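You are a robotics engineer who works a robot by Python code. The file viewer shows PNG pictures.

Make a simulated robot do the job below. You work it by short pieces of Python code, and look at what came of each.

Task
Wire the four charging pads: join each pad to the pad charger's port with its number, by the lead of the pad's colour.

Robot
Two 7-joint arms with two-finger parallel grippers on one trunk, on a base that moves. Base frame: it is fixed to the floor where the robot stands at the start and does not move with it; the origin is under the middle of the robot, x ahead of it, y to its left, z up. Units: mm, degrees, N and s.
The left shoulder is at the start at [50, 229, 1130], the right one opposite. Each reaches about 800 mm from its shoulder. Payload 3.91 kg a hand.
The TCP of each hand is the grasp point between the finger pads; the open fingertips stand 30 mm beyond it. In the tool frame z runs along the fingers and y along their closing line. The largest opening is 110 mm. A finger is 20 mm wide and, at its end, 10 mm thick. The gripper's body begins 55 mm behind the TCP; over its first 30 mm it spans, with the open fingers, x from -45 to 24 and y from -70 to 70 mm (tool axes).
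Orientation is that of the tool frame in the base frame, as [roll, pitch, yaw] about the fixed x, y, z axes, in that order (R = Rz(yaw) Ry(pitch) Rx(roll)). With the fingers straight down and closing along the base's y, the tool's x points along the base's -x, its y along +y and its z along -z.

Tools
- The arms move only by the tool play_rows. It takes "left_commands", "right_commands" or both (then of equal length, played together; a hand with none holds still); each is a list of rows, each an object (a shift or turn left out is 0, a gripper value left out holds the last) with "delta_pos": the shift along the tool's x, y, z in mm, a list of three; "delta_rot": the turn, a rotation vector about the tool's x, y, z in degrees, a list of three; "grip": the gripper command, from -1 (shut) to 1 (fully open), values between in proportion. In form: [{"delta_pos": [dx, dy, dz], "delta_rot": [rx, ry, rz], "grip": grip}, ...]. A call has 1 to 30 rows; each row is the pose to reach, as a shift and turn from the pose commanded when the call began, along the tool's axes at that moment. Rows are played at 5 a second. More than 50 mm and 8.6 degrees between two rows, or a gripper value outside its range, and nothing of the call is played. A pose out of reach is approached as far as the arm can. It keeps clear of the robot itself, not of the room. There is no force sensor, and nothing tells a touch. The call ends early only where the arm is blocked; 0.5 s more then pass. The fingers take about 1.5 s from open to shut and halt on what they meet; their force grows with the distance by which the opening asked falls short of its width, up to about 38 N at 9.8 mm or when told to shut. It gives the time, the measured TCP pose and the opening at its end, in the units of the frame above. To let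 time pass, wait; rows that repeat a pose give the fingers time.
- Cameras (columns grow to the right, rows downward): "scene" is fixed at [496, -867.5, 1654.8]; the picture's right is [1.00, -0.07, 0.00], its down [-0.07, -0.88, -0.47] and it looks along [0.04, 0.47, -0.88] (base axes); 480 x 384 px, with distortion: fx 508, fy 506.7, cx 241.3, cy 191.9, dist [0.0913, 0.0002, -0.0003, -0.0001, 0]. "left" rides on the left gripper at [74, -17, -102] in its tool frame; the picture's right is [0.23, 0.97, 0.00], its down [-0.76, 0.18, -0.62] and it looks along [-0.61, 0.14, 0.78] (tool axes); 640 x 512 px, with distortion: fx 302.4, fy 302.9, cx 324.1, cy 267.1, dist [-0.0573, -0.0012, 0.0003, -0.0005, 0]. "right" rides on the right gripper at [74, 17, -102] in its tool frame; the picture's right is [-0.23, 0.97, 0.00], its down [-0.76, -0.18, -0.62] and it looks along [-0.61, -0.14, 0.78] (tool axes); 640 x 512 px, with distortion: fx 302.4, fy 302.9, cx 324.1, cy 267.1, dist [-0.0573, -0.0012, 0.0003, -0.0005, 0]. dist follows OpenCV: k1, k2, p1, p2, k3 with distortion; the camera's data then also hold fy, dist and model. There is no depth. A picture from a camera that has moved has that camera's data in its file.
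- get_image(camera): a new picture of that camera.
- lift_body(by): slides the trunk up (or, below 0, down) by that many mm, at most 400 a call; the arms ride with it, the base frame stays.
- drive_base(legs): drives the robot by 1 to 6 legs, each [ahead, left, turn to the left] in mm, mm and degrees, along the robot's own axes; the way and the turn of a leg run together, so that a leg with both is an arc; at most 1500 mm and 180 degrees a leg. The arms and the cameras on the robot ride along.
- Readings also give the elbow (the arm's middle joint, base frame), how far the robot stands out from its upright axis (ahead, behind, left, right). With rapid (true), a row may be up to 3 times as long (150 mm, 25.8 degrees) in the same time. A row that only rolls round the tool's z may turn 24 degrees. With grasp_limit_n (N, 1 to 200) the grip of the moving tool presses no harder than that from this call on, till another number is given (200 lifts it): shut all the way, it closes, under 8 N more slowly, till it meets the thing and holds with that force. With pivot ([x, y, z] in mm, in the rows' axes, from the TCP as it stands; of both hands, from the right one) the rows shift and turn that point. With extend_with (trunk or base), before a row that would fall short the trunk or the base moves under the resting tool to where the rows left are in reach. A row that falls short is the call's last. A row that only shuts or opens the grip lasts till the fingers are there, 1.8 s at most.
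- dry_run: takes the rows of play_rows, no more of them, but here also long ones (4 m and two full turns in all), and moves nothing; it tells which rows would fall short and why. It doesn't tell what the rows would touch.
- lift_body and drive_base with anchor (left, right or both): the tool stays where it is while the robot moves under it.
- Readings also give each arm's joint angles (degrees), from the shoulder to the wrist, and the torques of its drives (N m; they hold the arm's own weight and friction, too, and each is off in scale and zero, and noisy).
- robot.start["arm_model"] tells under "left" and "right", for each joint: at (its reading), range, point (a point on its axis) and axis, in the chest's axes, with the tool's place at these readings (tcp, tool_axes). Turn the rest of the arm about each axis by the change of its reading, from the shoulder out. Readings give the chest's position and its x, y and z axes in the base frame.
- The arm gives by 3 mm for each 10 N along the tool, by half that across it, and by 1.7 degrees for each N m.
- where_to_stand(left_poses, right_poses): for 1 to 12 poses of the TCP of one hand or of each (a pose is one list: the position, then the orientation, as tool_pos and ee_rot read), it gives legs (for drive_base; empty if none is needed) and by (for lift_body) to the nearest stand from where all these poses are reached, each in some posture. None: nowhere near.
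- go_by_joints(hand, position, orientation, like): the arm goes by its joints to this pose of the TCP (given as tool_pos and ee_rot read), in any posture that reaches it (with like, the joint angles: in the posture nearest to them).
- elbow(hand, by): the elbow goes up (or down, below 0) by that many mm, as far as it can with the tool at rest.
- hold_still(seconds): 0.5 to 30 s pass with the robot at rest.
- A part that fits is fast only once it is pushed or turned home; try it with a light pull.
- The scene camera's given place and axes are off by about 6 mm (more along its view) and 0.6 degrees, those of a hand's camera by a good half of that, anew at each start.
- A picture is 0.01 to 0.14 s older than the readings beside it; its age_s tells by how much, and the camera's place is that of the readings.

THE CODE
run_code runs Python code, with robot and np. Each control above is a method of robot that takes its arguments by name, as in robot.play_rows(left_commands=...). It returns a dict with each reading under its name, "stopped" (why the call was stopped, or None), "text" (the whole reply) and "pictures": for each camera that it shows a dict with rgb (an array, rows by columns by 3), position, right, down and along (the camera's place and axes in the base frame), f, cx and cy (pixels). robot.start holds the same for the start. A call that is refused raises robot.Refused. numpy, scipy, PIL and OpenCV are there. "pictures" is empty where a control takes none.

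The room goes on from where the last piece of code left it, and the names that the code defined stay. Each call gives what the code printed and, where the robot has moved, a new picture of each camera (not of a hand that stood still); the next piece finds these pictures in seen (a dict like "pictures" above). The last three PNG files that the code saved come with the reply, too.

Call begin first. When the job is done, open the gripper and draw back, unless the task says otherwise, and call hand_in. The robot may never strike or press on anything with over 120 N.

Request:
begin()

```text
The code runs in /workdir/runs/start0.
time_s: 0.0
left_tool_pos: [413.2, -50.2, 1117.3]
left_ee_rot: [-180.0, 0.1, -179.9]
left_width: 109.9
left_joint angles: [118.7, 4.9, -93.6, 80.6, -61.6, 93.6, -104.2]
left_joint torques: [9.47, 3.82, 3.5, -2.16, -0.15, 0.14, 0.11]
left_elbow: [322.5, 236.0, 1277.2]
right_tool_pos: [272.0, -408.3, 1118.7]
right_ee_rot: [180.0, 0.0, 180.0]
right_width: 109.9
right_joint angles: [42.1, 98.9, -8.5, 120.8, -65.1, 114.7, -147.6]
right_joint torques: [3.34, 7.86, 4.93, -2.49, 0.03, -0.08, 0.0]
right_elbow: [33.1, -538.9, 1175.3]
trunk travel left (down, up): [-350.0, 153.0]
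robot x, y, heading: [1.5, 2.2, -0.2]
stands out: [459.0, 295.0, 295.0, 602.0]
chest position: [-0.1, -0.8, 1131.0]
chest axes: [[1.0, 0.0, 0.0], [0.0, 1.0, 0.0], [0.0, 0.0, 1.0]]
at 0 s; pictures: scene, right, left
```

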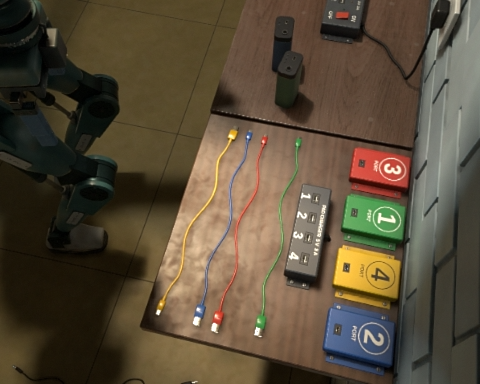

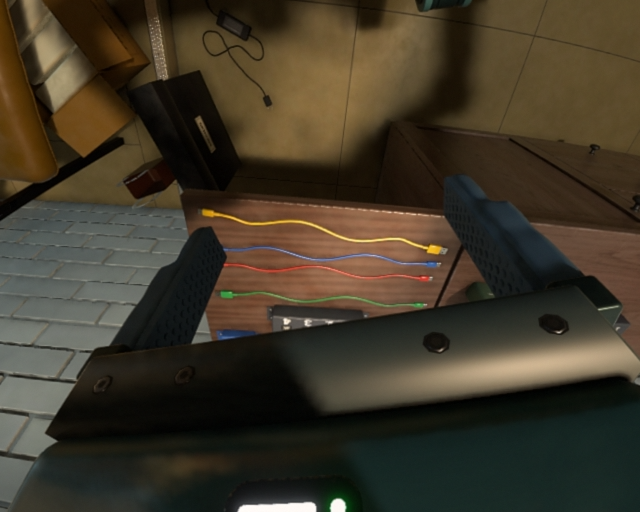

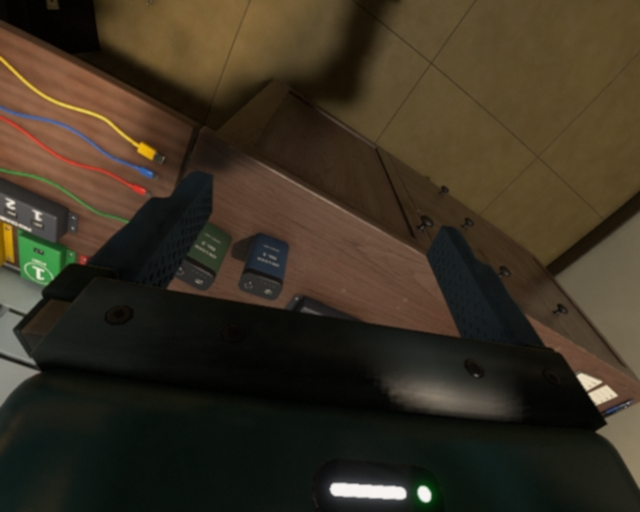

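```python
import cv2, json
from PIL import Image
st=robot.start
print(st.keys())
for k,v in st.items():
    if k not in('pictures','text'): print(k,v)
for c,p in st['pictures'].items():
    print(c,{k:v for k,v in p.items() if k!='rgb'})
im=st['pictures']['scene']['rgb']
Image.fromarray(im).resize((1440,1152),Image.LANCZOS).save('scene0.png')
```

```text
dict_keys(['stopped', 'text', 'time_s', 'left_tool_pos', 'left_ee_rot', 'left_width', 'left_joint angles', 'left_joint torques', 'left_elbow', 'right_tool_pos', 'right_ee_rot', 'right_width', 'right_joint angles', 'right_joint torques', 'right_elbow', 'trunk travel left (down, up)', 'robot x, y, heading', 'stands out', 'chest position', 'chest axes', 'pictures', 'arm_model'])
stopped None
time_s 0.0
left_tool_pos [413.2, -50.2, 1117.3]
left_ee_rot [-180.0, 0.1, -179.9]
left_width 109.9
left_joint angles [118.7, 4.9, -93.6, 80.6, -61.6, 93.6, -104.2]
left_joint torques [9.47, 3.82, 3.5, -2.16, -0.15, 0.14, 0.11]
left_elbow [322.5, 236.0, 1277.2]
right_tool_pos [272.0, -408.3, 1118.7]
right_ee_rot [180.0, 0.0, 180.0]
right_width 109.9
right_joint angles [42.1, 98.9, -8.5, 120.8, -65.1, 114.7, -147.6]
right_joint torques [3.34, 7.86, 4.93, -2.49, 0.03, -0.08, 0.0]
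right_elbow [33.1, -538.9, 1175.3]
trunk travel left (down, up) [-350.0, 153.0]
robot x, y, heading [1.5, 2.2, -0.2]
stands out [459.0, 295.0, 295.0, 602.0]
chest position [-0.1, -0.8, 1131.0]
chest axes [[1.0, 0.0, 0.0], [0.0, 1.0, 0.0], [0.0, 0.0, 1.0]]
arm_model {'left': {'at': [118.73, 4.87, -93.63, 80.59, -61.6, 93.6, -104.19], 'range': [[-66.0, 170.0], [-23.0, 147.0], [-147.0, 147.0], [2.0, 144.0], [-164.0, 164.0], [-115.0, 115.0], [-172.0, 172.0]], 'point': [[50.0, 164.6, 0.0], [50.0, 229.0, 0.0], [131.3, 236.9, 44.5], [322.9, 235.4, 148.2], [363.5, 147.5, 163.8], [413.7, -49.8, 176.8], [413.7, -49.9, 121.8]], 'axis': [[0.0, -1.0, 0.0], [-0.4807, 0.0, 0.8769], [-0.8737, -0.0848, -0.479], [0.475, 0.0631, -0.8777], [-0.2462, 0.9671, -0.0637], [0.9691, 0.2467, 0.0004], [-0.0006, 0.0008, 1.0]], 'slides': [False, False, False, False, False, False, False], 'tcp': [413.8, -50.0, -13.2], 'tool_axes': [[-1.0, -0.0017, -0.0006], [-0.0017, 1.0, -0.0008], [0.0006, -0.0008, -1.0]]}, 'right': {'at': [42.09, 98.85, -8.49, 120.79, -65.11, 114.74, -147.61], 'range': [[-66.0, 170.0], [-23.0, 147.0], [-147.0, 147.0], [2.0, 144.0], [-164.0, 164.0], [-115.0, 115.0], [-172.0, 172.0]], 'point': [[50.0, -164.6, 0.0], [50.0, -229.0, 0.0], [40.4, -320.9, 10.6], [34.7, -535.8, 46.5], [115.1, -506.3, 94.3], [271.6, -407.1, 179.6], [271.6, -407.1, 124.6]], 'axis': [[0.0, -1.0, 0.0], [-0.7421, 0.0, -0.6703], [-0.1032, -0.9881, 0.1142], [-0.5455, 0.1522, 0.8242], [0.7673, 0.4862, 0.4181], [-0.5354, 0.8446, 0.0004], [-0.0006, 0.0001, -1.0]], 'slides': [False, False, False, False, False, False, False], 'tcp': [271.5, -407.1, -10.4], 'tool_axes': [[-1.0, 0.0004, 0.0006], [0.0004, 1.0, 0.0001], [-0.0006, 0.0001, -1.0]]}}
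scene {'position': array([ 496. , -867.5, 1654.8]), 'right': array([ 0.9973, -0.0738,  0.    ]), 'down': array([-0.065 , -0.878 , -0.4742]), 'along': array([ 0.035 ,  0.4729, -0.8804]), 'f': 508.0, 'cx': 241.3, 'cy': 191.9, 'fy': 506.7, 'dist': array([ 0.0913,  0.0002, -0.0003, -0.0001,  0.    ]), 'model': 'radial', 'age_s': 0.095}
right {'position': array([ 196.6, -389.7, 1221.6]), 'right': array([ 2.275e-01,  9.738e-01, -9.000e-04]), 'down': array([ 0.7614, -0.1772,  0.6237]), 'along': array([ 0.6071, -0.1426, -0.7817]), 'f': 302.4, 'cx': 324.1, 'cy': 267.1, 'fy': 302.9, 'dist': array([-0.0573, -0.0012,  0.0003, -0.0005,  0.    ]), 'model': 'radial', 'age_s': 0.018}
left {'position': array([ 340. ,  -67.5, 1216.9]), 'right': array([-2.288e-01,  9.735e-01, -8.000e-04]), 'down': array([0.7599, 0.1791, 0.6249]), 'along': array([ 0.6085,  0.1424, -0.7807]), 'f': 302.4, 'cx': 324.1, 'cy': 267.1, 'fy': 302.9, 'dist': array([-0.0573, -0.0012,  0.0003, -0.0005,  0.    ]), 'model': 'radial', 'age_s': 0.02}
at 0 s; pictures: scene0.png
```

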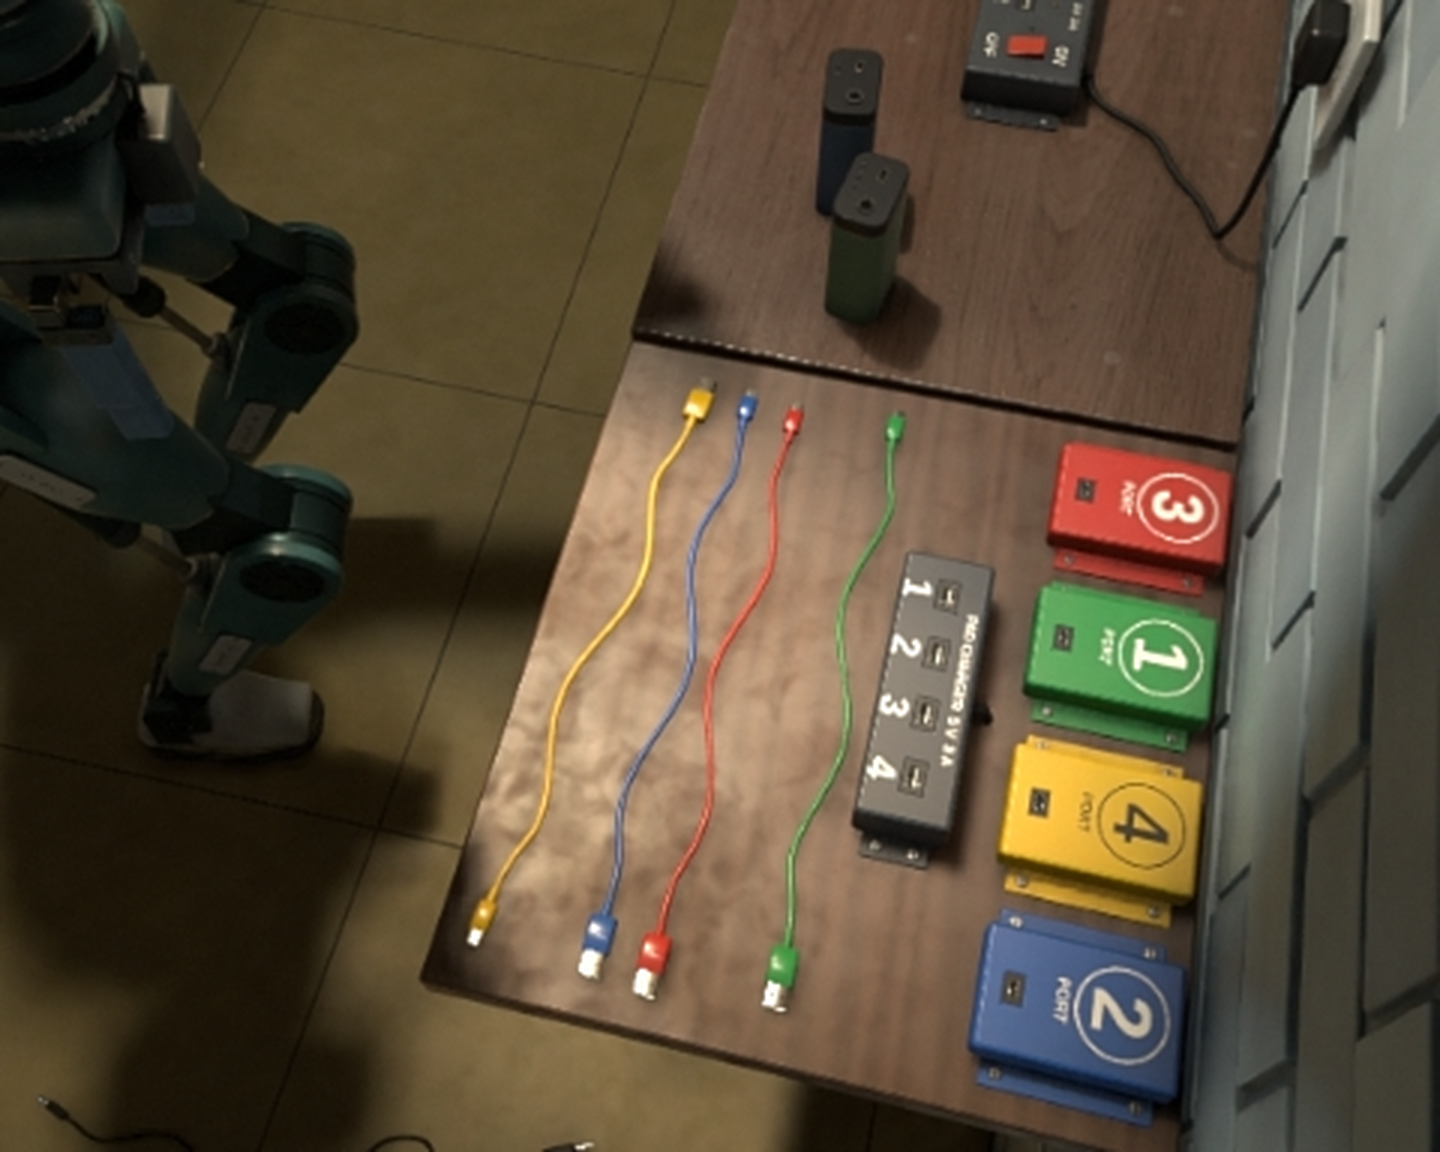

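```python
from scipy.spatial.transform import Rotation as Rot
from scipy.optimize import least_squares
np.set_printoptions(precision=2,suppress=True,linewidth=160)
def Kof(p): return np.array([[p['f'],0,p['cx']],[0,p['fy'],p['cy']],[0,0,1.]])
def Rc(p): 
    M=np.stack([p['right'],p['down'],p['along']],1); u,s,vt=np.linalg.svd(M); return u@vt
def ray(p,uv):
    n=cv2.undistortPointsIter(np.array([[uv]],float),Kof(p),np.array(p['dist'],float),None,None,(3,50,1e-9))[0,0]
    d=Rc(p)@np.array([n[0],n[1],1]); return np.array(p['position'],float),d/np.linalg.norm(d)
def proj(p,X):
    X=np.atleast_2d(np.array(X,float)); Y=(X-p['position'])@Rc(p)
    return cv2.projectPoints(Y,np.zeros(3),np.zeros(3),Kof(p),np.array(p['dist'],float))[0][:,0]
def onz(p,uv,z):
    o,d=ray(p,uv); return o+d*(z-o[2])/d[2]
def tri(obs):
    A=np.zeros((3,3));b=np.zeros(3);rs=[ray(p,uv) for p,uv in obs]
    for o,d in rs:
        M=np.eye(3)-np.outer(d,d);A+=M;b+=M@o
    X=np.linalg.solve(A,b)
    return X,[float(np.linalg.norm(np.cross(X-o,d))) for o,d in rs]
P0=st['pictures']
print(tri([(P0['scene'],(233,134.5)),(P0['right'],(434,249)),(P0['left'],(147,151))]))
print(tri([(P0['scene'],(161,305)),(P0['right'],(207,213))]))
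print(tri([(P0['scene'],(261,322)),(P0['right'],(226,295))]))
print(tri([(P0['scene'],(141,325)),(P0['right'],(181,190))]))
```

```text
(array([ 522.41, -275.86,  803.38]), [1.0082151621998507, 2.4939152278320202, 2.556529631157843])
(array([ 376.63, -618.45,  803.4 ]), [2.276603886703322, 2.2766038867033567])
(array([ 542.67, -660.94,  808.58]), [1.819049466863069, 1.8190494668629957])
(array([ 338.92, -646.65,  788.7 ]), [5.068151778681762, 5.068151778681719])
at 0 s; pictures: none, as the robot has not moved
```

```python
S=P0['scene']
for n,uv,z in [('corner FR',(424,975),800),('corner FL',(635,338),800),('back L',(1238,445),800),('back R',(1178,1150),800),
 ('yA',(698,403),804),('yC',(484,915),804),('bC',(746,408),804),('bA',(599,933),804),('rC',(792,420),804),('rA',(654,953),804),('gC',(895,428),804),('gA',(782,966),804),
 ('p1',(947,596),830),('p2',(935,654),830),('p3',(924,714),830),('p4',(913,777),830),
 ('red',(1085,490),825),('green',(1064,637),825),('yellow',(1039,802),825),('blue',(1012,988),825),('bank g base',(855,310),800),('bank g top',(872,190),900)]:
    print(n,onz(S,((uv[0]+.5)/3-.5,(uv[1]+.5)/3-.5),z))
```

```text
corner FR [ 345.31 -646.51  800.  ]
corner FL [ 481.69 -215.65  800.  ]
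back L [ 875.42 -334.59  800.  ]
back R [ 740.25 -764.93  800.  ]
yA [ 521.57 -276.06  804.  ]
yC [ 378.59 -616.76  804.  ]
bC [ 553.55 -282.51  804.  ]
bA [ 442.7  -632.02  804.  ]
rC [ 583.52 -294.5   804.  ]
rA [ 472.85 -645.52  804.  ]
gC [ 651.47 -306.1   804.  ]
gA [ 543.25 -657.94  804.  ]
p1 [ 662.78 -447.82  830.  ]
p2 [ 650.04 -486.16  830.  ]
p3 [ 638.19 -524.28  830.  ]
p4 [ 626.54 -562.63  830.  ]
red [ 761.49 -376.19  825.  ]
green [ 729.79 -478.16  825.  ]
yellow [ 696.66 -580.77  825.  ]
blue [ 663.76 -683.19  825.  ]
bank g base [ 636.62 -202.83  800.  ]
bank g top [ 641.91 -185.09  900.  ]
at 0 s; pictures: none, as the robot has not moved
```

```python
Rr=P0['right']
for n,p,uv in [('floor plug',S,(15,367)),('adapter',Rr,(232,25)),('plug2',Rr,(267,101)),('blackbox',Rr,(240,165)),('bb2',Rr,(200,75)),('foot',S,(105,240)),('cab',Rr,(395,122))]:
    print(n,onz(p,uv,0))
ang=np.radians(-17.6)
U=np.array([np.cos(ang),np.sin(ang),0]);V=np.array([-np.sin(ang),np.cos(ang),0]);Z=np.array([0,0,1.])
TB=np.stack([U,V,Z],1)
def T(x): return np.array(x)@TB      # base->table
def B(x): return TB@np.array(x,float)
last=dict(st)
def upd(r):
    global last
    last={**last,**r}
    if r.get('stopped'): print('STOPPED',r['stopped'])
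    return r
def pose(h):
    return np.array(last[h+'_tool_pos'],float),Rot.from_euler('xyz',last[h+'_ee_rot'],degrees=True).as_matrix()
def eul(R): return Rot.from_matrix(R).as_euler('xyz',degrees=True)
def show():
    for h in('left','right'):
        p,R=pose(h); print(h,'T',T(p),'z',T(R[:,2]),'x',T(R[:,0]),'w',last[h+'_width'],'q',last[h+'_joint angles'],'elb',T(last[h+'_elbow']))
    print('base',last['robot x, y, heading'],'chest',T(last['chest position']),'t',last['time_s'])
show()
r=robot.get_image(camera='right'); print(r.keys()); print(r['text'])
```

```text
floor plug [-171.11 -534.12    0.  ]
adapter [  98.93 -675.      0.  ]
plug2 [ 344.68 -639.14    0.  ]
blackbox [ 545.12 -827.11    0.  ]
bb2 [ 206.45 -840.86    0.  ]
foot [  72.5  -134.46    0.  ]
cab [ 522.97 -191.31    0.  ]
left T [ 409.04   77.09 1117.3 ] z [ 0.  0. -1.] x [-0.95 -0.3  -0.  ] w 109.9 q [118.7, 4.9, -93.6, 80.6, -61.6, 93.6, -104.2] elb [ 236.04  322.47 1277.2 ]
right T [ 382.73 -306.94 1118.7 ] z [-0.  0. -1.] x [-0.95 -0.3   0.  ] w 109.9 q [42.1, 98.9, -8.5, 120.8, -65.1, 114.7, -147.6] elb [ 194.5  -503.67 1175.3 ]
base [1.5, 2.2, -0.2] chest [   0.15   -0.79 1131.  ] t 0.0
dict_keys(['stopped', 'text', 'taken', 'pictures'])
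taken
at 0 s; pictures: none, as the robot has not moved
```

```python
tgt=B([160,-260,0]); print(tgt)
r=upd(robot.drive_base(legs=[[float(tgt[0]),float(tgt[1]),-17.4]])); print(r['text']); show()
```

```text
[  73.89 -296.21    0.  ]
time_s: 3.2
left_tool_pos: [411.6, -469.9, 1116.5]
left_ee_rot: [-179.8, -0.1, 162.8]
left_width: 109.9
left_joint angles: [118.7, 4.9, -93.6, 80.6, -61.6, 93.6, -104.2]
left_joint torques: [9.26, 3.94, 3.57, -2.21, -0.18, 0.11, 0.12]
left_elbow: [410.1, -169.0, 1276.6]
right_tool_pos: [169.0, -767.4, 1119.6]
right_ee_rot: [179.9, 0.0, 162.7]
right_width: 109.9
right_joint angles: [42.1, 98.9, -8.5, 120.8, -65.1, 114.7, -147.6]
right_joint torques: [2.81, 7.74, 5.14, -2.23, 0.0, -0.05, 0.02]
right_elbow: [-94.7, -819.7, 1178.0]
trunk travel left (down, up): [-350.0, 153.0]
robot x, y, heading: [33.9, -298.2, -17.5]
stands out: [459.0, 295.0, 295.0, 601.0]
chest position: [30.8, -298.1, 1129.9]
chest axes: [[0.9549, -0.2969, 0.0001], [0.2969, 0.9549, -0.0005], [0.0, 0.0005, 1.0]]
left T [ 534.42 -323.45 1116.5 ] z [-0. -0. -1.] x [-1.   -0.01  0.  ] w 109.9 q [118.7, 4.9, -93.6, 80.6, -61.6, 93.6, -104.2] elb [ 442.    -37.09 1276.6 ]
right T [ 393.13 -680.38 1119.6 ] z [-0.  0. -1.] x [-1.   -0.01 -0.  ] w 109.9 q [42.1, 98.9, -8.5, 120.8, -65.1, 114.7, -147.6] elb [ 157.59 -809.96 1178.  ]
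base [33.9, -298.2, -17.5] chest [ 119.49 -274.83 1129.9 ] t 3.2
at 3 s; pictures: scene, right, left
```

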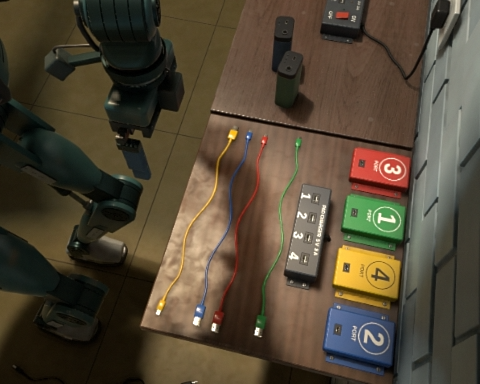

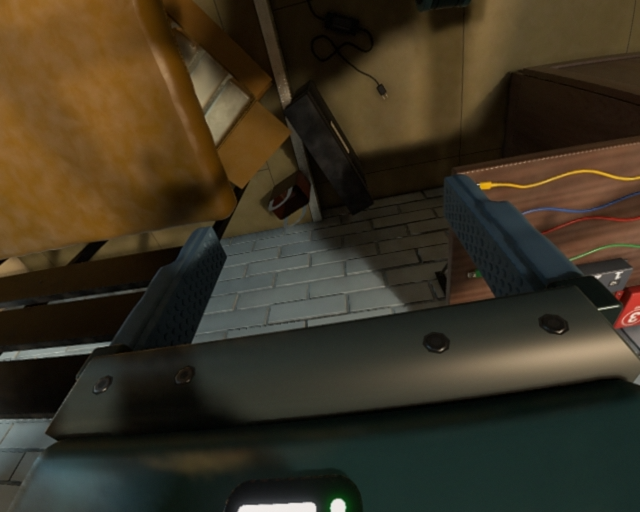

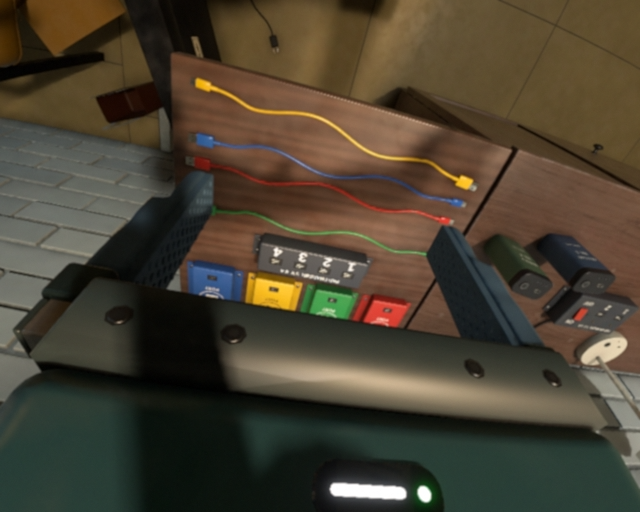

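```python
AM=st['arm_model']
def fk_chest(h,q,allp=False):
    m=AM[h];R=np.eye(3);t=np.zeros(3);pts=[];axs=[]
    for i in range(7):
        a=np.array(m['axis'][i]);a=a/np.linalg.norm(a);p=np.array(m['point'][i])
        pts.append(R@p+t);axs.append(R@a)
        Ri=Rot.from_rotvec(a*np.radians(q[i]-m['at'][i])).as_matrix()
        t=t+R@(p-Ri@p);R=R@Ri
    A=np.array(m['tool_axes']).T
    if allp: return R@np.array(m['tcp'])+t,R@A,np.array(pts),np.array(axs)
    return R@np.array(m['tcp'])+t,R@A
def chest(): return np.array(last['chest position']),np.array(last['chest axes']).T
def ik(h,p,R,q0,ch=None,w=0.02):
    c,C=ch if ch is not None else chest()
    pc=C.T@(p-c);Rt=C.T@R
    rg=np.array(AM[h]['range']);lo=rg[:,0]+3;hi=rg[:,1]-3
    q0=np.clip(q0,lo+.1,hi-.1)
    def f(q):
        pp,RR=fk_chest(h,q)
        return np.r_[pp-pc,3*np.degrees(Rot.from_matrix(RR@Rt.T).as_rotvec()),w*(q-q0)]
    s=least_squares(f,q0,bounds=(lo,hi),max_nfev=60)
    return s.x,np.linalg.norm(s.fun[:6])
def margin(h,q):
    rg=np.array(AM[h]['range']);return np.min(np.minimum(q-rg[:,0],rg[:,1]-q))
def RT(z,x):
    z=B(z);z/=np.linalg.norm(z);x=B(x);x=x-z*(x@z);x/=np.linalg.norm(x)
    return np.stack([x,np.cross(z,x),z],1)
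def rows_for(h,way,step=30,astep=7,grip=None,n=None):
    p0,R0=pose(h);rows=[];pa,Ra=p0,R0
    for (p,R) in way:
        if R is None:R=Ra
        rv=Rot.from_matrix(Ra.T@R).as_rotvec()
        k=n or max(1,int(np.ceil(max(np.linalg.norm(p-pa)/step,np.degrees(np.linalg.norm(rv))/astep))))
        for i in range(1,k+1):
            pi=pa+(p-pa)*i/k;Ri=Ra@Rot.from_rotvec(rv*i/k).as_matrix()
            row={'delta_pos':(R0.T@(pi-p0)).tolist(),'delta_rot':np.degrees(Rot.from_matrix(R0.T@Ri).as_rotvec()).tolist()}
            if grip is not None:row['grip']=grip
            rows.append(row)
        pa,Ra=p,R
    return rows
def mv(h,pT,R=None,step=30,astep=7,grip=None,**kw):
    p=B(pT)
    for it in range(6):
        rows=rows_for(h,[(p,R)],step,astep,grip)
        r=upd(robot.play_rows(**{h+'_commands':rows[:30]},**kw))
        if len(rows)<=30 or r.get('stopped'):break
    pp,RR=pose(h)
    e=np.linalg.norm(pp-p);ea=0 if R is None else np.degrees(Rot.from_matrix(RR.T@R).magnitude())
    if e>2 or ea>1.5: print('!! off',h,T(pp-p),round(ea,1),r['text'][-400:])
    return r
def dry(h,way):
    rows=rows_for(h,[(B(p),R) for p,R in way],n=1)
    r=robot.dry_run(**{h+'_commands':rows});return r['text']
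def pic(c):
    return robot.get_image(camera=c)['pictures'][c]
def save(p,name,box=None,s=2,rot=False):
    im=p['rgb'] if isinstance(p,dict) else p
    if box: im=im[box[1]:box[3],box[0]:box[2]]
    im=cv2.resize(im,None,fx=s,fy=s,interpolation=cv2.INTER_CUBIC)
    if rot: im=im[::-1,::-1]
    Image.fromarray(np.ascontiguousarray(im)).save(name)
for h in('left','right'):
    c,C=chest();p,R=fk_chest(h,last[h+'_joint angles']);print(C@p+c,pose(h)[0],eul(C@R))
r=upd(robot.drive_base(legs=[[80,0,0]])); show(); print(last['stands out'])
print(dry('left',[([800,-280,900],RT([0,0,-1],[-1,0,0]))]))
```

```text
[ 411.12 -468.65 1116.77] [ 411.6 -469.9 1116.5] [-179.89    0.01  162.82]
[ 169.15 -767.46 1119.82] [ 169.  -767.4 1119.6] [-179.97    0.    162.67]
left T [ 615.17 -322.7  1117.3 ] z [-0. -0. -1.] x [-1.   -0.01  0.  ] w 109.9 q [118.7, 4.9, -93.6, 80.6, -61.6, 93.6, -104.2] elb [ 521.34  -35.84 1279.2 ]
right T [ 473.59 -680.03 1120.1 ] z [-0.  0. -1.] x [-1.   -0.01  0.  ] w 109.9 q [42.1, 98.9, -8.5, 120.8, -65.1, 114.7, -147.6] elb [ 239.21 -807.68 1177.4 ]
base [106.1, -322.7, -17.3] chest [ 200.01 -274.99 1130.3 ] t 4.6
[459.0, 295.0, 295.0, 602.0]
every row is in reach
at 5 s; pictures: scene, right, left
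```

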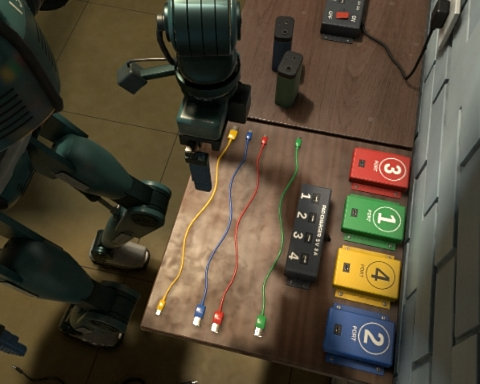

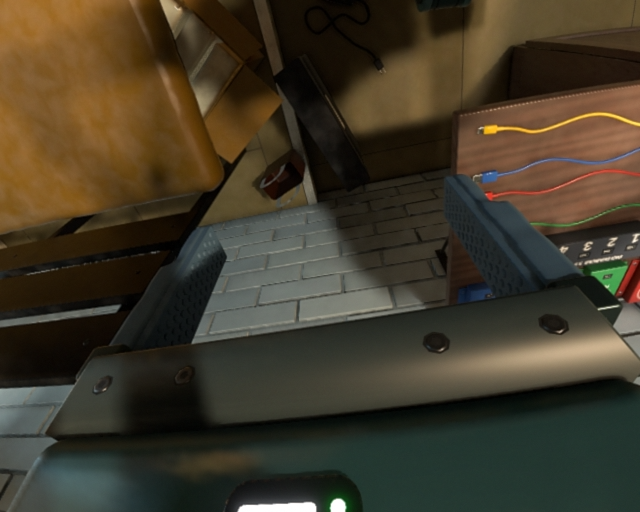

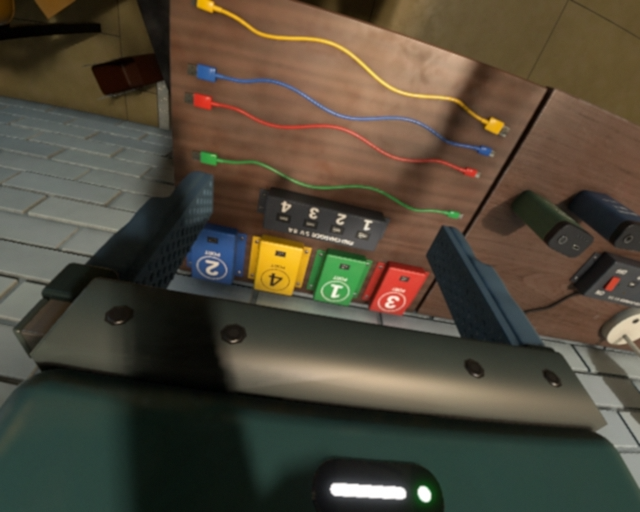

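```python
Rd=RT([0,0,-1],[-1,0,0])
mv('left',[780,-290,960],Rd); show()
views={}
views['c1']=pic('left')
mv('left',[800,-290,890],Rd); show()
views['c2']=pic('left')
save(views['c1'],'a.png',rot=True); save(views['c2'],'b.png',rot=True)
```

```text
left T [ 779.92 -289.42  958.9 ] z [ 0.  0. -1.] x [-1.  0. -0.] w 109.9 q [97.3, -5.0, -103.3, 42.0, -74.9, 86.2, -134.8] elb [ 554.53  -91.51 1163.1 ]
right T [ 473.46 -679.97 1120.3 ] z [-0.  0. -1.] x [-1.   -0.01 -0.  ] w 109.9 q [42.1, 98.9, -8.5, 120.8, -65.1, 114.7, -147.6] elb [ 239.69 -807.52 1179.8 ]
base [106.5, -322.8, -17.3] chest [ 199.98 -274.9  1130.3 ] t 6.6
left T [ 799.35 -288.5   890.1 ] z [ 0.  0. -1.] x [-1.  0. -0.] w 109.9 q [88.4, -12.2, -105.2, 25.4, -77.3, 82.2, -143.5] elb [ 547.56 -126.77 1115.7 ]
right T [ 473.59 -680.03 1120.3 ] z [-0.  0. -1.] x [-1.   -0.01 -0.  ] w 109.9 q [42.1, 98.9, -8.5, 120.8, -65.1, 114.7, -147.6] elb [ 239.69 -807.52 1179.8 ]
base [106.5, -322.8, -17.3] chest [ 199.98 -274.9  1130.3 ] t 7.6
at 8 s; pictures: scene, left, a.png, b.png
```

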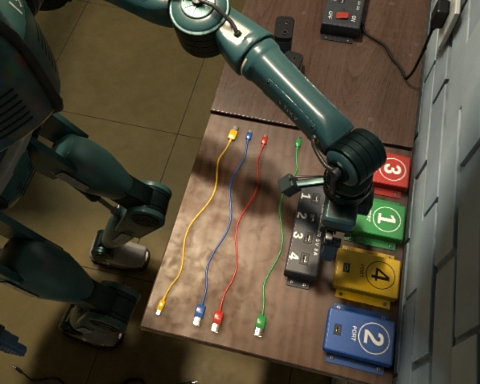

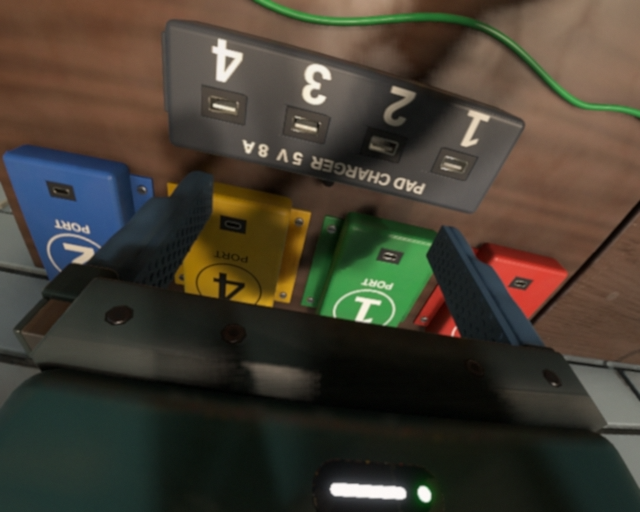

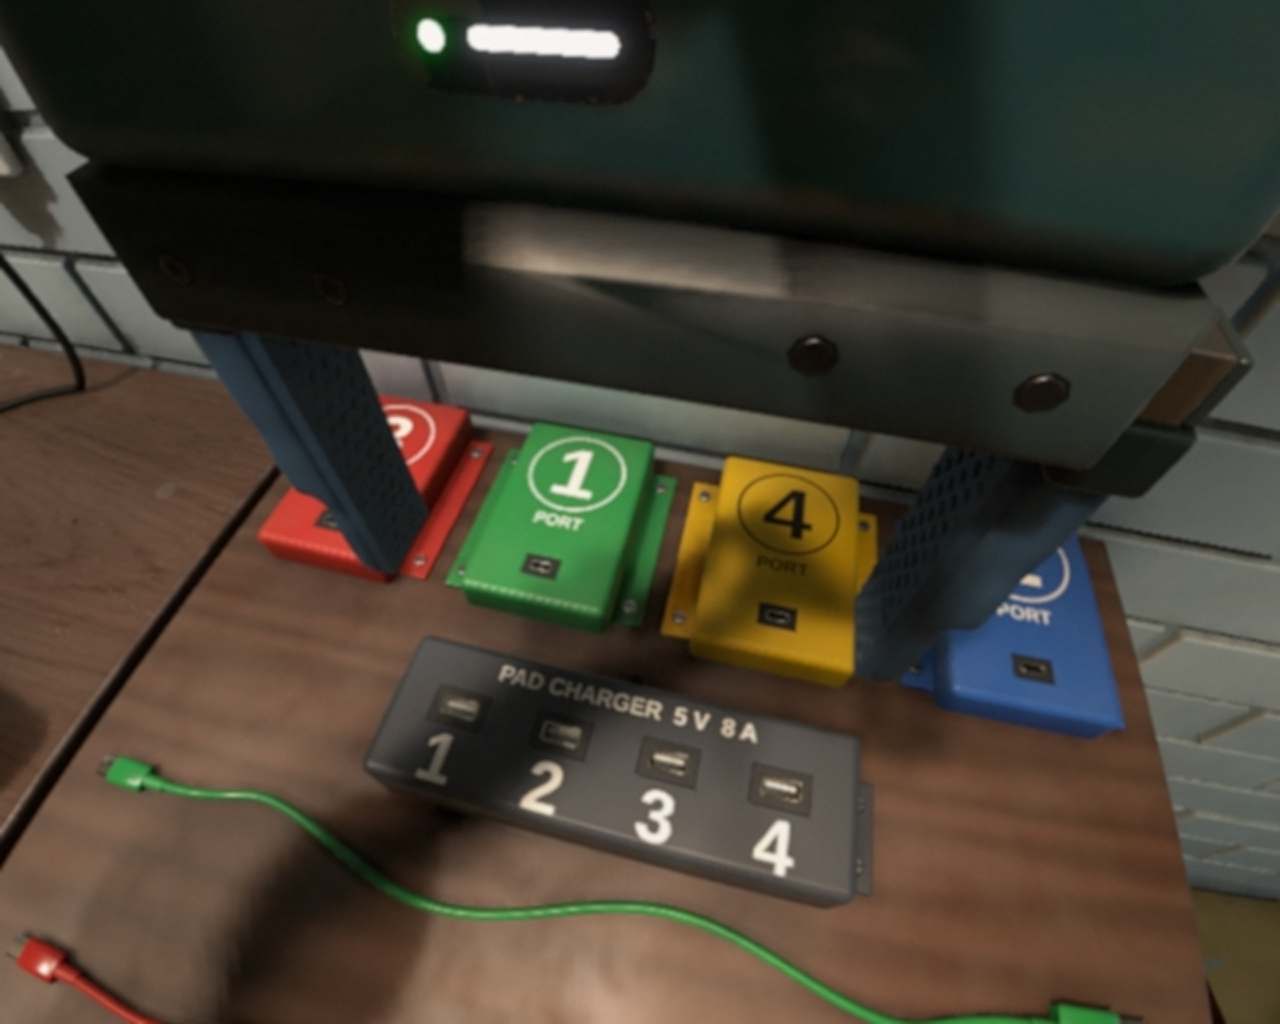

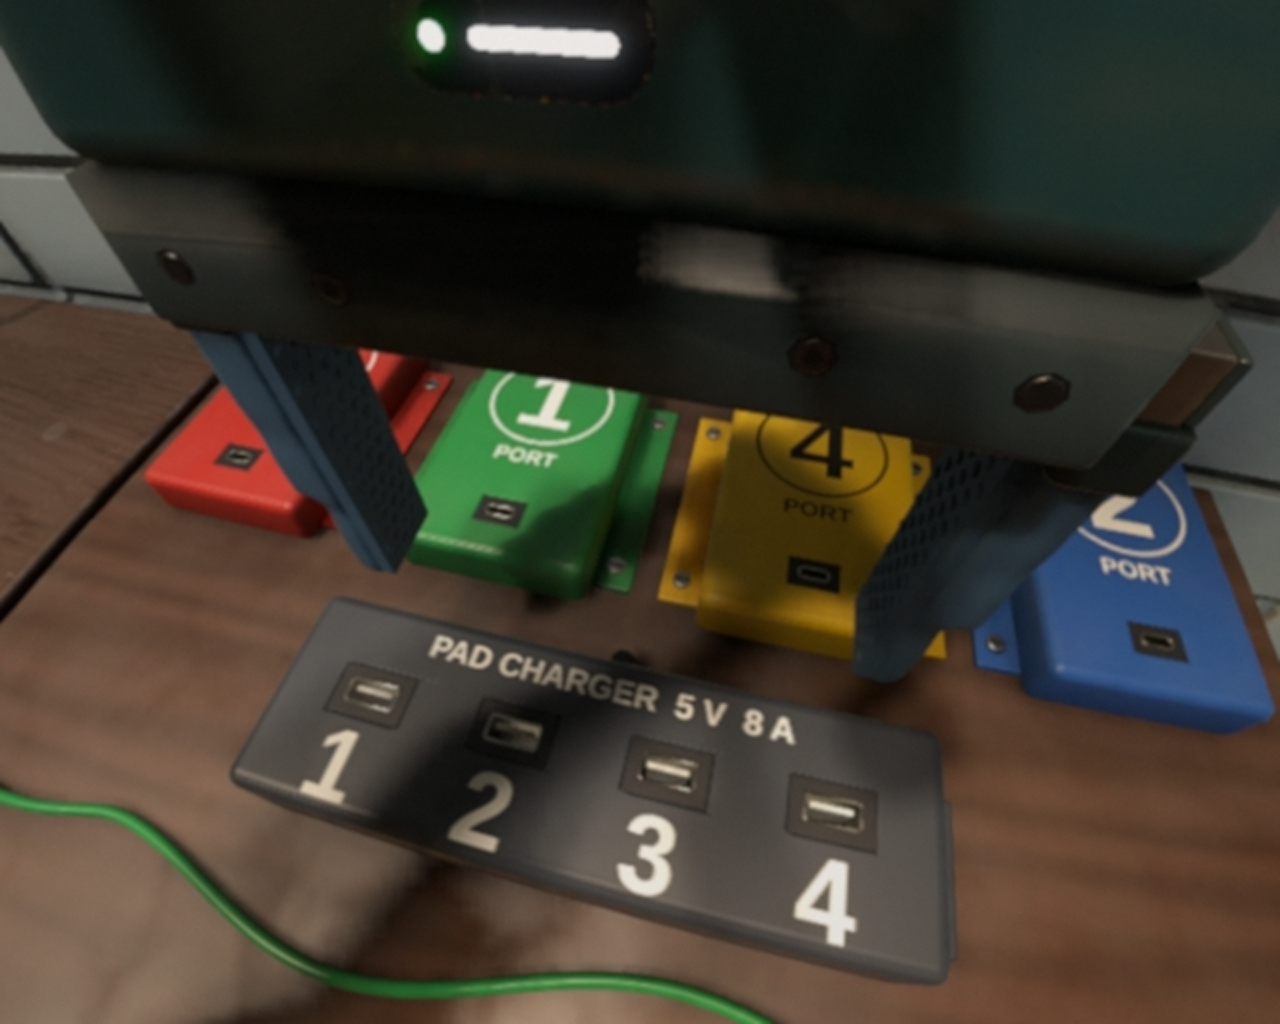

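```python
save(views['c2'],'a.png',box=(190,70,490,200),s=5,rot=True)
def ortho(p,z,u0,u1,v0,v1,s=5):
    # top view: up=+u, left=+v
    us=u1-(np.arange(int((u1-u0)*s))+.5)/s; vs=v1-(np.arange(int((v1-v0)*s))+.5)/s
    G=np.stack(np.meshgrid(us,vs,indexing='ij'),-1)
    X=np.concatenate([G,np.full(G.shape[:2]+(1,),z)],-1).reshape(-1,3)@TB.T
    uv=projf(p,X).reshape(G.shape).astype(np.float32)
    return cv2.remap(p['rgb'],uv[...,0],uv[...,1],cv2.INTER_CUBIC)
def projf(p,X):
    Y=(np.atleast_2d(X)-p['position'])@Rc(p);x=Y[:,0]/Y[:,2];y=Y[:,1]/Y[:,2]
    k1,k2,p1,p2,k3=p['dist'];r2=x*x+y*y;f=1+k1*r2+k2*r2*r2
    xd=x*f+2*p1*x*y+p2*(r2+2*x*x);yd=y*f+p1*(r2+2*y*y)+2*p2*x*y
    o=np.stack([xd*p['f']+p['cx'],yd*p['fy']+p['cy']],1);o[(Y[:,2]<1)|(r2>3)]=-99
    return o
for a,b in [((410,117),(224,105)),((306,131),(306,125)),((359,144),(383,146)),((410,159),(454,164))]:
    pass
def unrot(x,y,s=2): return ((1279-x+.5)/s-.5,(1023-y+.5)/s-.5)
for n,a,b in [('p1',(459,707),(371,696)),('p2',(560,735),(512,733)),('p3',(667,763),(667,774)),('p4',(781,791),(832,813)),('green',(540,566),(499,511)),('yellow',(776,617),(813,575)),('blue',(1033,669),(1157,641))]:
    X,e=tri([(views['c1'],unrot(*a)),(views['c2'],unrot(*b))]);print(n,T(X),e)
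```

```text
p1 [ 764.26 -226.68  832.6 ] [0.008847372393299784, 0.008847372393509516]
p2 [ 764.79 -266.09  828.42] [0.39780862908739206, 0.3978086290872051]
p3 [ 774.5  -307.4   786.43] [0.5131561460469648, 0.5131561460469921]
p4 [ 761.47 -346.98  837.16] [0.6579502590650099, 0.657950259065104]
green [ 834.64 -235.43  825.96] [0.4888621834185543, 0.4888621834186672]
yellow [ 826.96 -339.67  836.16] [0.0626649223794413, 0.06266492237918835]
blue [ 830.63 -445.76  828.47] [0.4828800443089991, 0.4828800443091127]
at 8 s; pictures: a.png
```

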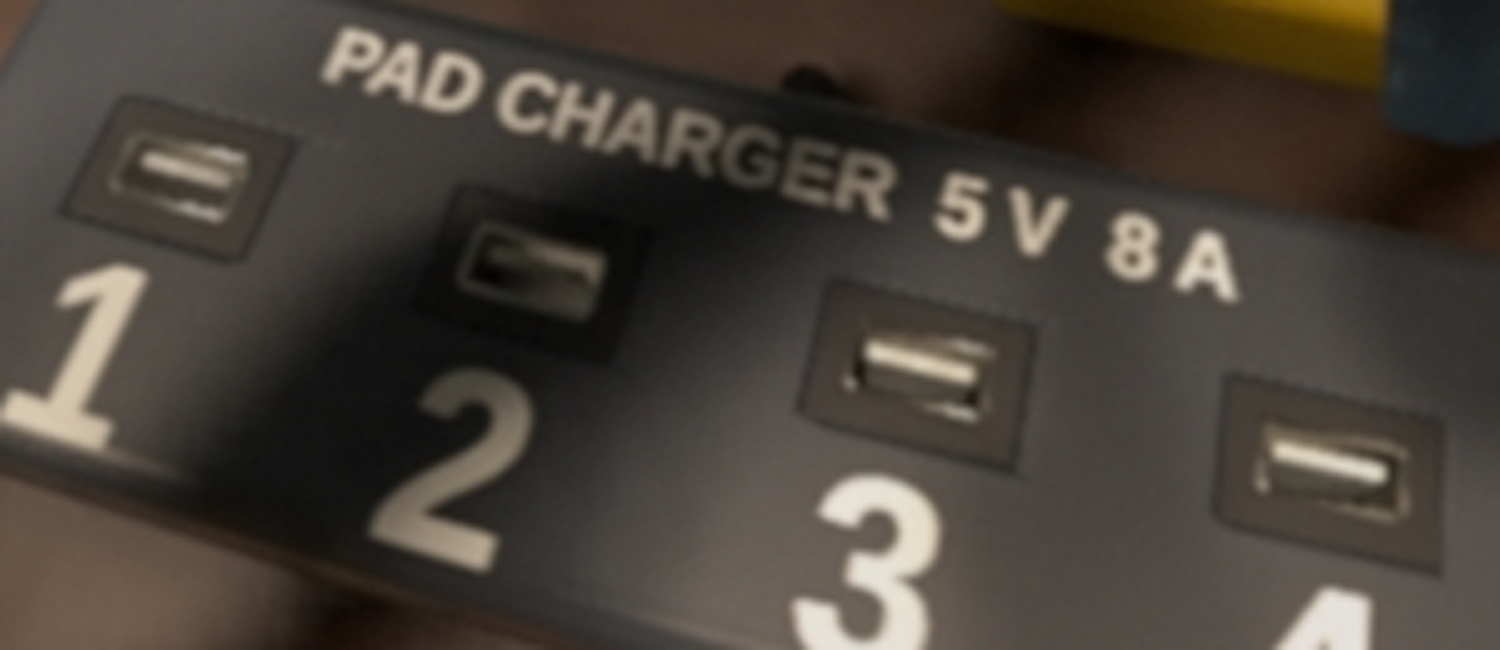

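```python
def Ryaw(a,tilt=0):
    # fingers down, camera on the robot's side, yawed by a (left +), tilted forward by tilt
    c,s=np.cos(np.radians(a)),np.sin(np.radians(a));f=np.array([c,s,0]);t=np.radians(tilt)
    return RT(f*np.sin(t)-Z*np.cos(t),-f*np.cos(t)-Z*np.sin(t))
views['r0']=pic('right')
mv('left',[805,-190,890],Ryaw(0));views['c3']=pic('left')
mv('left',[790,-180,890],Ryaw(35));views['c4']=pic('left')
mv('left',[770,-390,890],Ryaw(-30));views['c5']=pic('left')
mv('left',[760,-380,900],Ryaw(0,15));views['c6']=pic('left')
mv('left',[660,-160,1000],Ryaw(0,0));views['c7']=pic('left')
mv('right',[570,-600,1050],Ryaw(0,0));views['r1']=pic('right')
show()
im=np.vstack([np.hstack([views['c3']['rgb'],views['c4']['rgb']]),np.hstack([views['c5']['rgb'],views['c6']['rgb']])])
save(im,'a.png',s=1)
save(np.hstack([views['r0']['rgb'],views['r1']['rgb']]),'b.png',s=1)
```

```text
!! off left [-0.83 -2.56  0.2 ] 0.3 .67, 8.28, 4.65, -2.18, 0.0, -0.17, -0.02]
right_elbow: [-20.3, -842.8, 1179.0]
left joints allow a turn about the tool's z of: [30.0, -320.0]
trunk travel left (down, up): [-350.0, 153.0]
robot x, y, heading: [106.5, -322.8, -17.3]
stands out: [653.0, 295.0, 315.0, 602.0]
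chest position: [108.4, -322.1, 1131.1]
chest axes: [[0.9549, -0.2969, 0.0002], [0.2969, 0.9549, 0.0001], [-0.0003, 0.0, 1.0]]
!! off left [1.91 1.6  0.1 ] 0.2 orques: [3.33, 7.67, 4.89, -2.2, 0.03, -0.07, -0.02]
right_elbow: [-22.2, -845.4, 1178.7]
left joints allow a turn about the tool's z of: [60.0, -280.0]
trunk travel left (down, up): [-350.0, 153.0]
robot x, y, heading: [106.5, -322.8, -17.3]
stands out: [642.0, 295.0, 344.0, 602.0]
chest position: [108.6, -322.1, 1130.9]
chest axes: [[0.9549, -0.2969, 0.0], [0.2969, 0.9549, 0.0], [0.0, 0.0, 1.0]]
!! off left [-0.5  32.23 -0.2 ] 9.4 77, 7.25, 5.18, -2.65, 0.1, 0.0, 0.01]
right_elbow: [-22.5, -843.2, 1181.1]
left joints allow a turn about the tool's z of: [10.0, -330.0]
trunk travel left (down, up): [-350.0, 153.0]
robot x, y, heading: [106.5, -322.7, -17.3]
stands out: [617.0, 295.0, 295.0, 602.0]
chest position: [108.2, -322.6, 1134.6]
chest axes: [[0.9549, -0.2968, -0.0003], [0.2968, 0.9549, 0.0002], [0.0002, -0.0003, 1.0]]
!! off left [ 1.78 -2.04  3.  ] 0.3 ques: [3.11, 7.3, 4.85, -2.3, 0.03, -0.1, -0.01]
right_elbow: [-18.7, -843.5, 1178.8]
left joints allow a turn about the tool's z of: [50.0, -300.0]
trunk travel left (down, up): [-354.0, 149.0]
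robot x, y, heading: [106.5, -322.8, -17.3]
stands out: [589.0, 295.0, 295.0, 602.0]
chest position: [108.1, -322.3, 1134.6]
chest axes: [[0.9549, -0.2968, 0.0], [0.2968, 0.9549, -0.0001], [0.0, 0.0, 1.0]]
!! off left [-0.6   1.46 -2.8 ] 0.4  [2.92, 7.27, 4.9, -2.38, 0.03, -0.08, -0.01]
right_elbow: [-21.8, -844.9, 1176.5]
left joints allow a turn about the tool's z of: [50.0, -280.0]
trunk travel left (down, up): [-354.0, 149.0]
robot x, y, heading: [106.5, -322.8, -17.3]
stands out: [506.0, 295.0, 440.0, 602.0]
chest position: [107.8, -323.0, 1132.9]
chest axes: [[0.9549, -0.2969, 0.0], [0.2969, 0.9549, 0.0001], [0.0, -0.0001, 1.0]]
!! off right [-0.67  0.8  -3.1 ] 0.2 , 7.23, 5.04, -2.74, -0.05, -0.16, -0.02]
right_elbow: [79.2, -825.4, 1292.7]
right joints allow a turn about the tool's z of: [330.0, -30.0]
trunk travel left (down, up): [-354.0, 149.0]
robot x, y, heading: [106.5, -322.8, -17.3]
stands out: [506.0, 295.0, 440.0, 563.0]
chest position: [107.2, -323.3, 1136.8]
chest axes: [[0.9549, -0.2969, 0.0], [0.2969, 0.9549, 0.0001], [-0.0001, -0.0001, 1.0]]
left T [ 661.11 -158.94  997.1 ] z [ 0. -0. -1.] x [-1.  0. -0.] w 109.9 q [92.1, 32.3, -83.8, 98.3, -87.3, 96.7, -114.3] elb [ 518.63  105.98 1145.8 ]
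right T [ 569.33 -599.2  1046.9 ] z [-0. -0. -1.] x [-1.  0.  0.] w 109.9 q [-18.5, 121.9, 23.1, 118.2, -62.5, 77.7, -142.9] elb [ 325.07 -762.82 1292.7 ]
base [106.5, -322.8, -17.3] chest [ 199.94 -275.75 1136.8 ] t 17.6
at 18 s; pictures: scene, right, left, a.png, b.png
```

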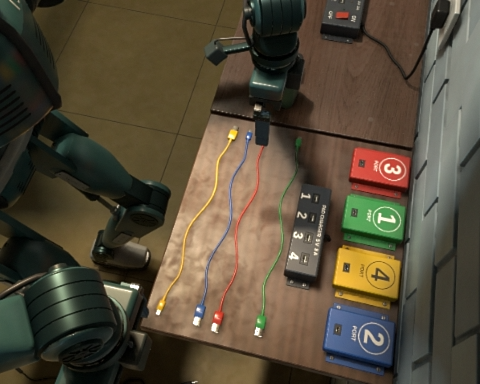

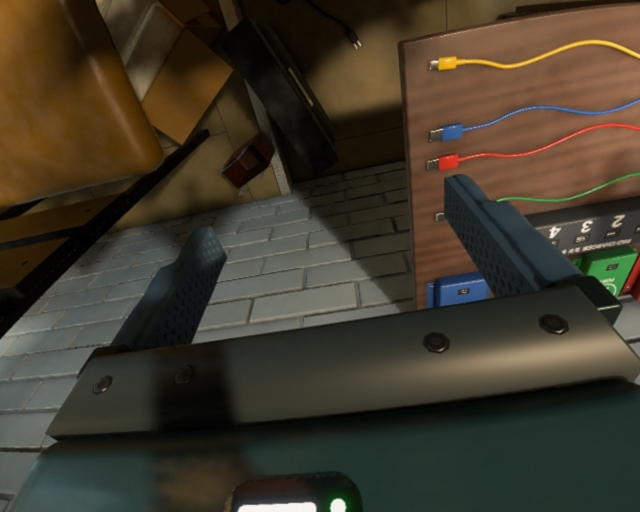

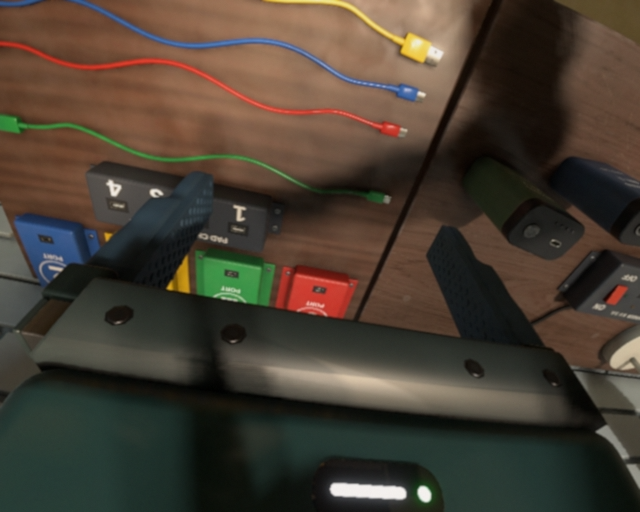

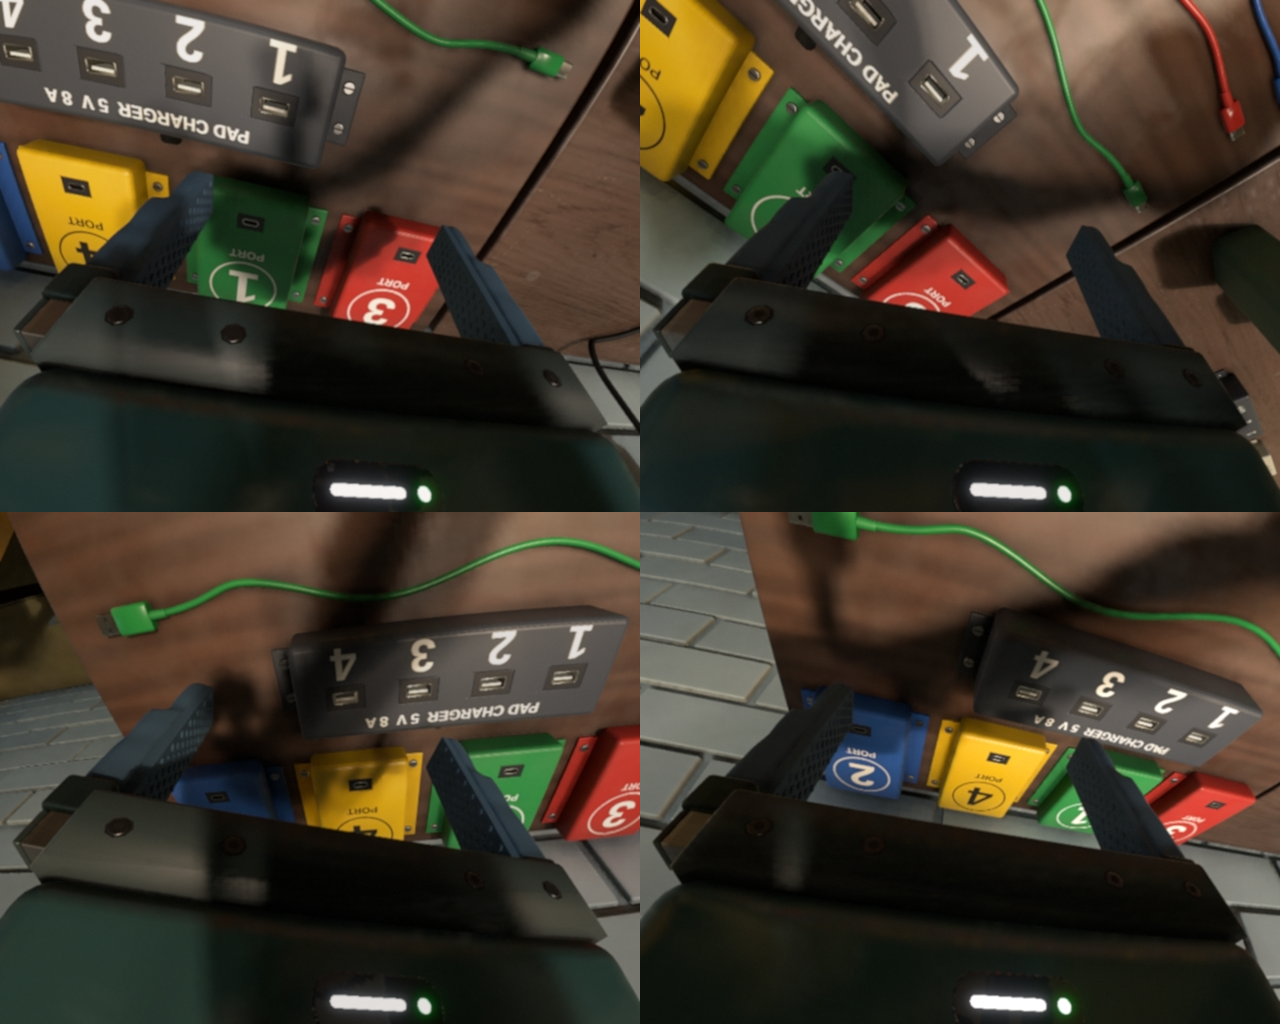

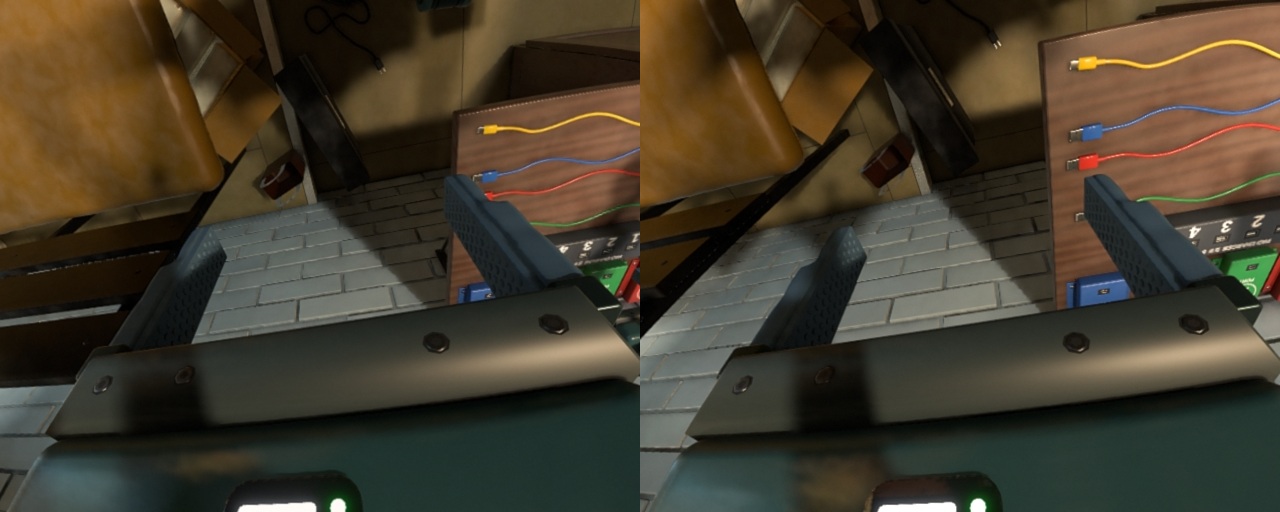

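```python
X,e=tri([(views['r0'],(222,183)),(views['r1'],(162,160))]);print('seat corner',T(X),e)
print('chair post', T(onz(views['r0'],(150,330),800)),T(onz(views['r1'],(20,310),800)),T(onz(views['r0'],(130,380),900)))
X,e=tri([(views['c7'],(555,243)),(S,(293.5,58))]);print('green bank top',T(X),e)
for n,uv in [('bA',(452,132)),('rA',(449,162)),('yC',(447,63))]: print(n,T(onz(views['r1'],uv,806)))
for n,uv in [('yA',(416,47)),('bC',(407,93)),('rC',(391,129)),('gC',(376,197))]: print(n,T(onz(views['c7'],uv,806)))
print(dry('right',[([640,-560,950],Ryaw(90,30)),([640,-470,855],Ryaw(90,55))]))
q=np.array(last['right_joint angles'])
for p,R in [([640,-560,950],Ryaw(90,30)),([640,-470,855],Ryaw(90,55))]:
    q,e=ik('right',B(p),R,q);print(q,e)
```

```text
seat corner [ 626.85 -968.33  523.43] [5.345537355823982, 5.345537355823559]
chair post [  814.41 -1150.02   800.  ] [  737.62 -1204.32   800.  ] [  847.68 -1170.01   900.  ]
green bank top [671.82  25.74 907.72] [1.0660920545017771, 1.066092054501781]
bA [ 610.72 -466.67  806.  ]
rA [ 644.05 -469.75  806.  ]
yC [ 543.28 -471.48  806.  ]
yA [ 579.49 -104.03  806.  ]
bC [612.98 -98.73 806.  ]
rC [ 644.5  -101.93  806.  ]
gC [712.32 -93.6  806.  ]
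right hand would fall short: row 1, 2 (row 1: joint 7 at its end (1 is at the shoulder); short by 80.0 mm and 59.0 degrees; another posture of the arm reaches the last pose; with extend_with the robot looks for a place from which the rows are in reach)
[ -37.8   144.     -5.76  103.95 -161.    -43.5  -129.44] 30.581024583430274
[ -63.    144.     10.34   98.49 -145.07  -43.79 -143.86] 11.608455882036994
at 18 s; pictures: scene
```

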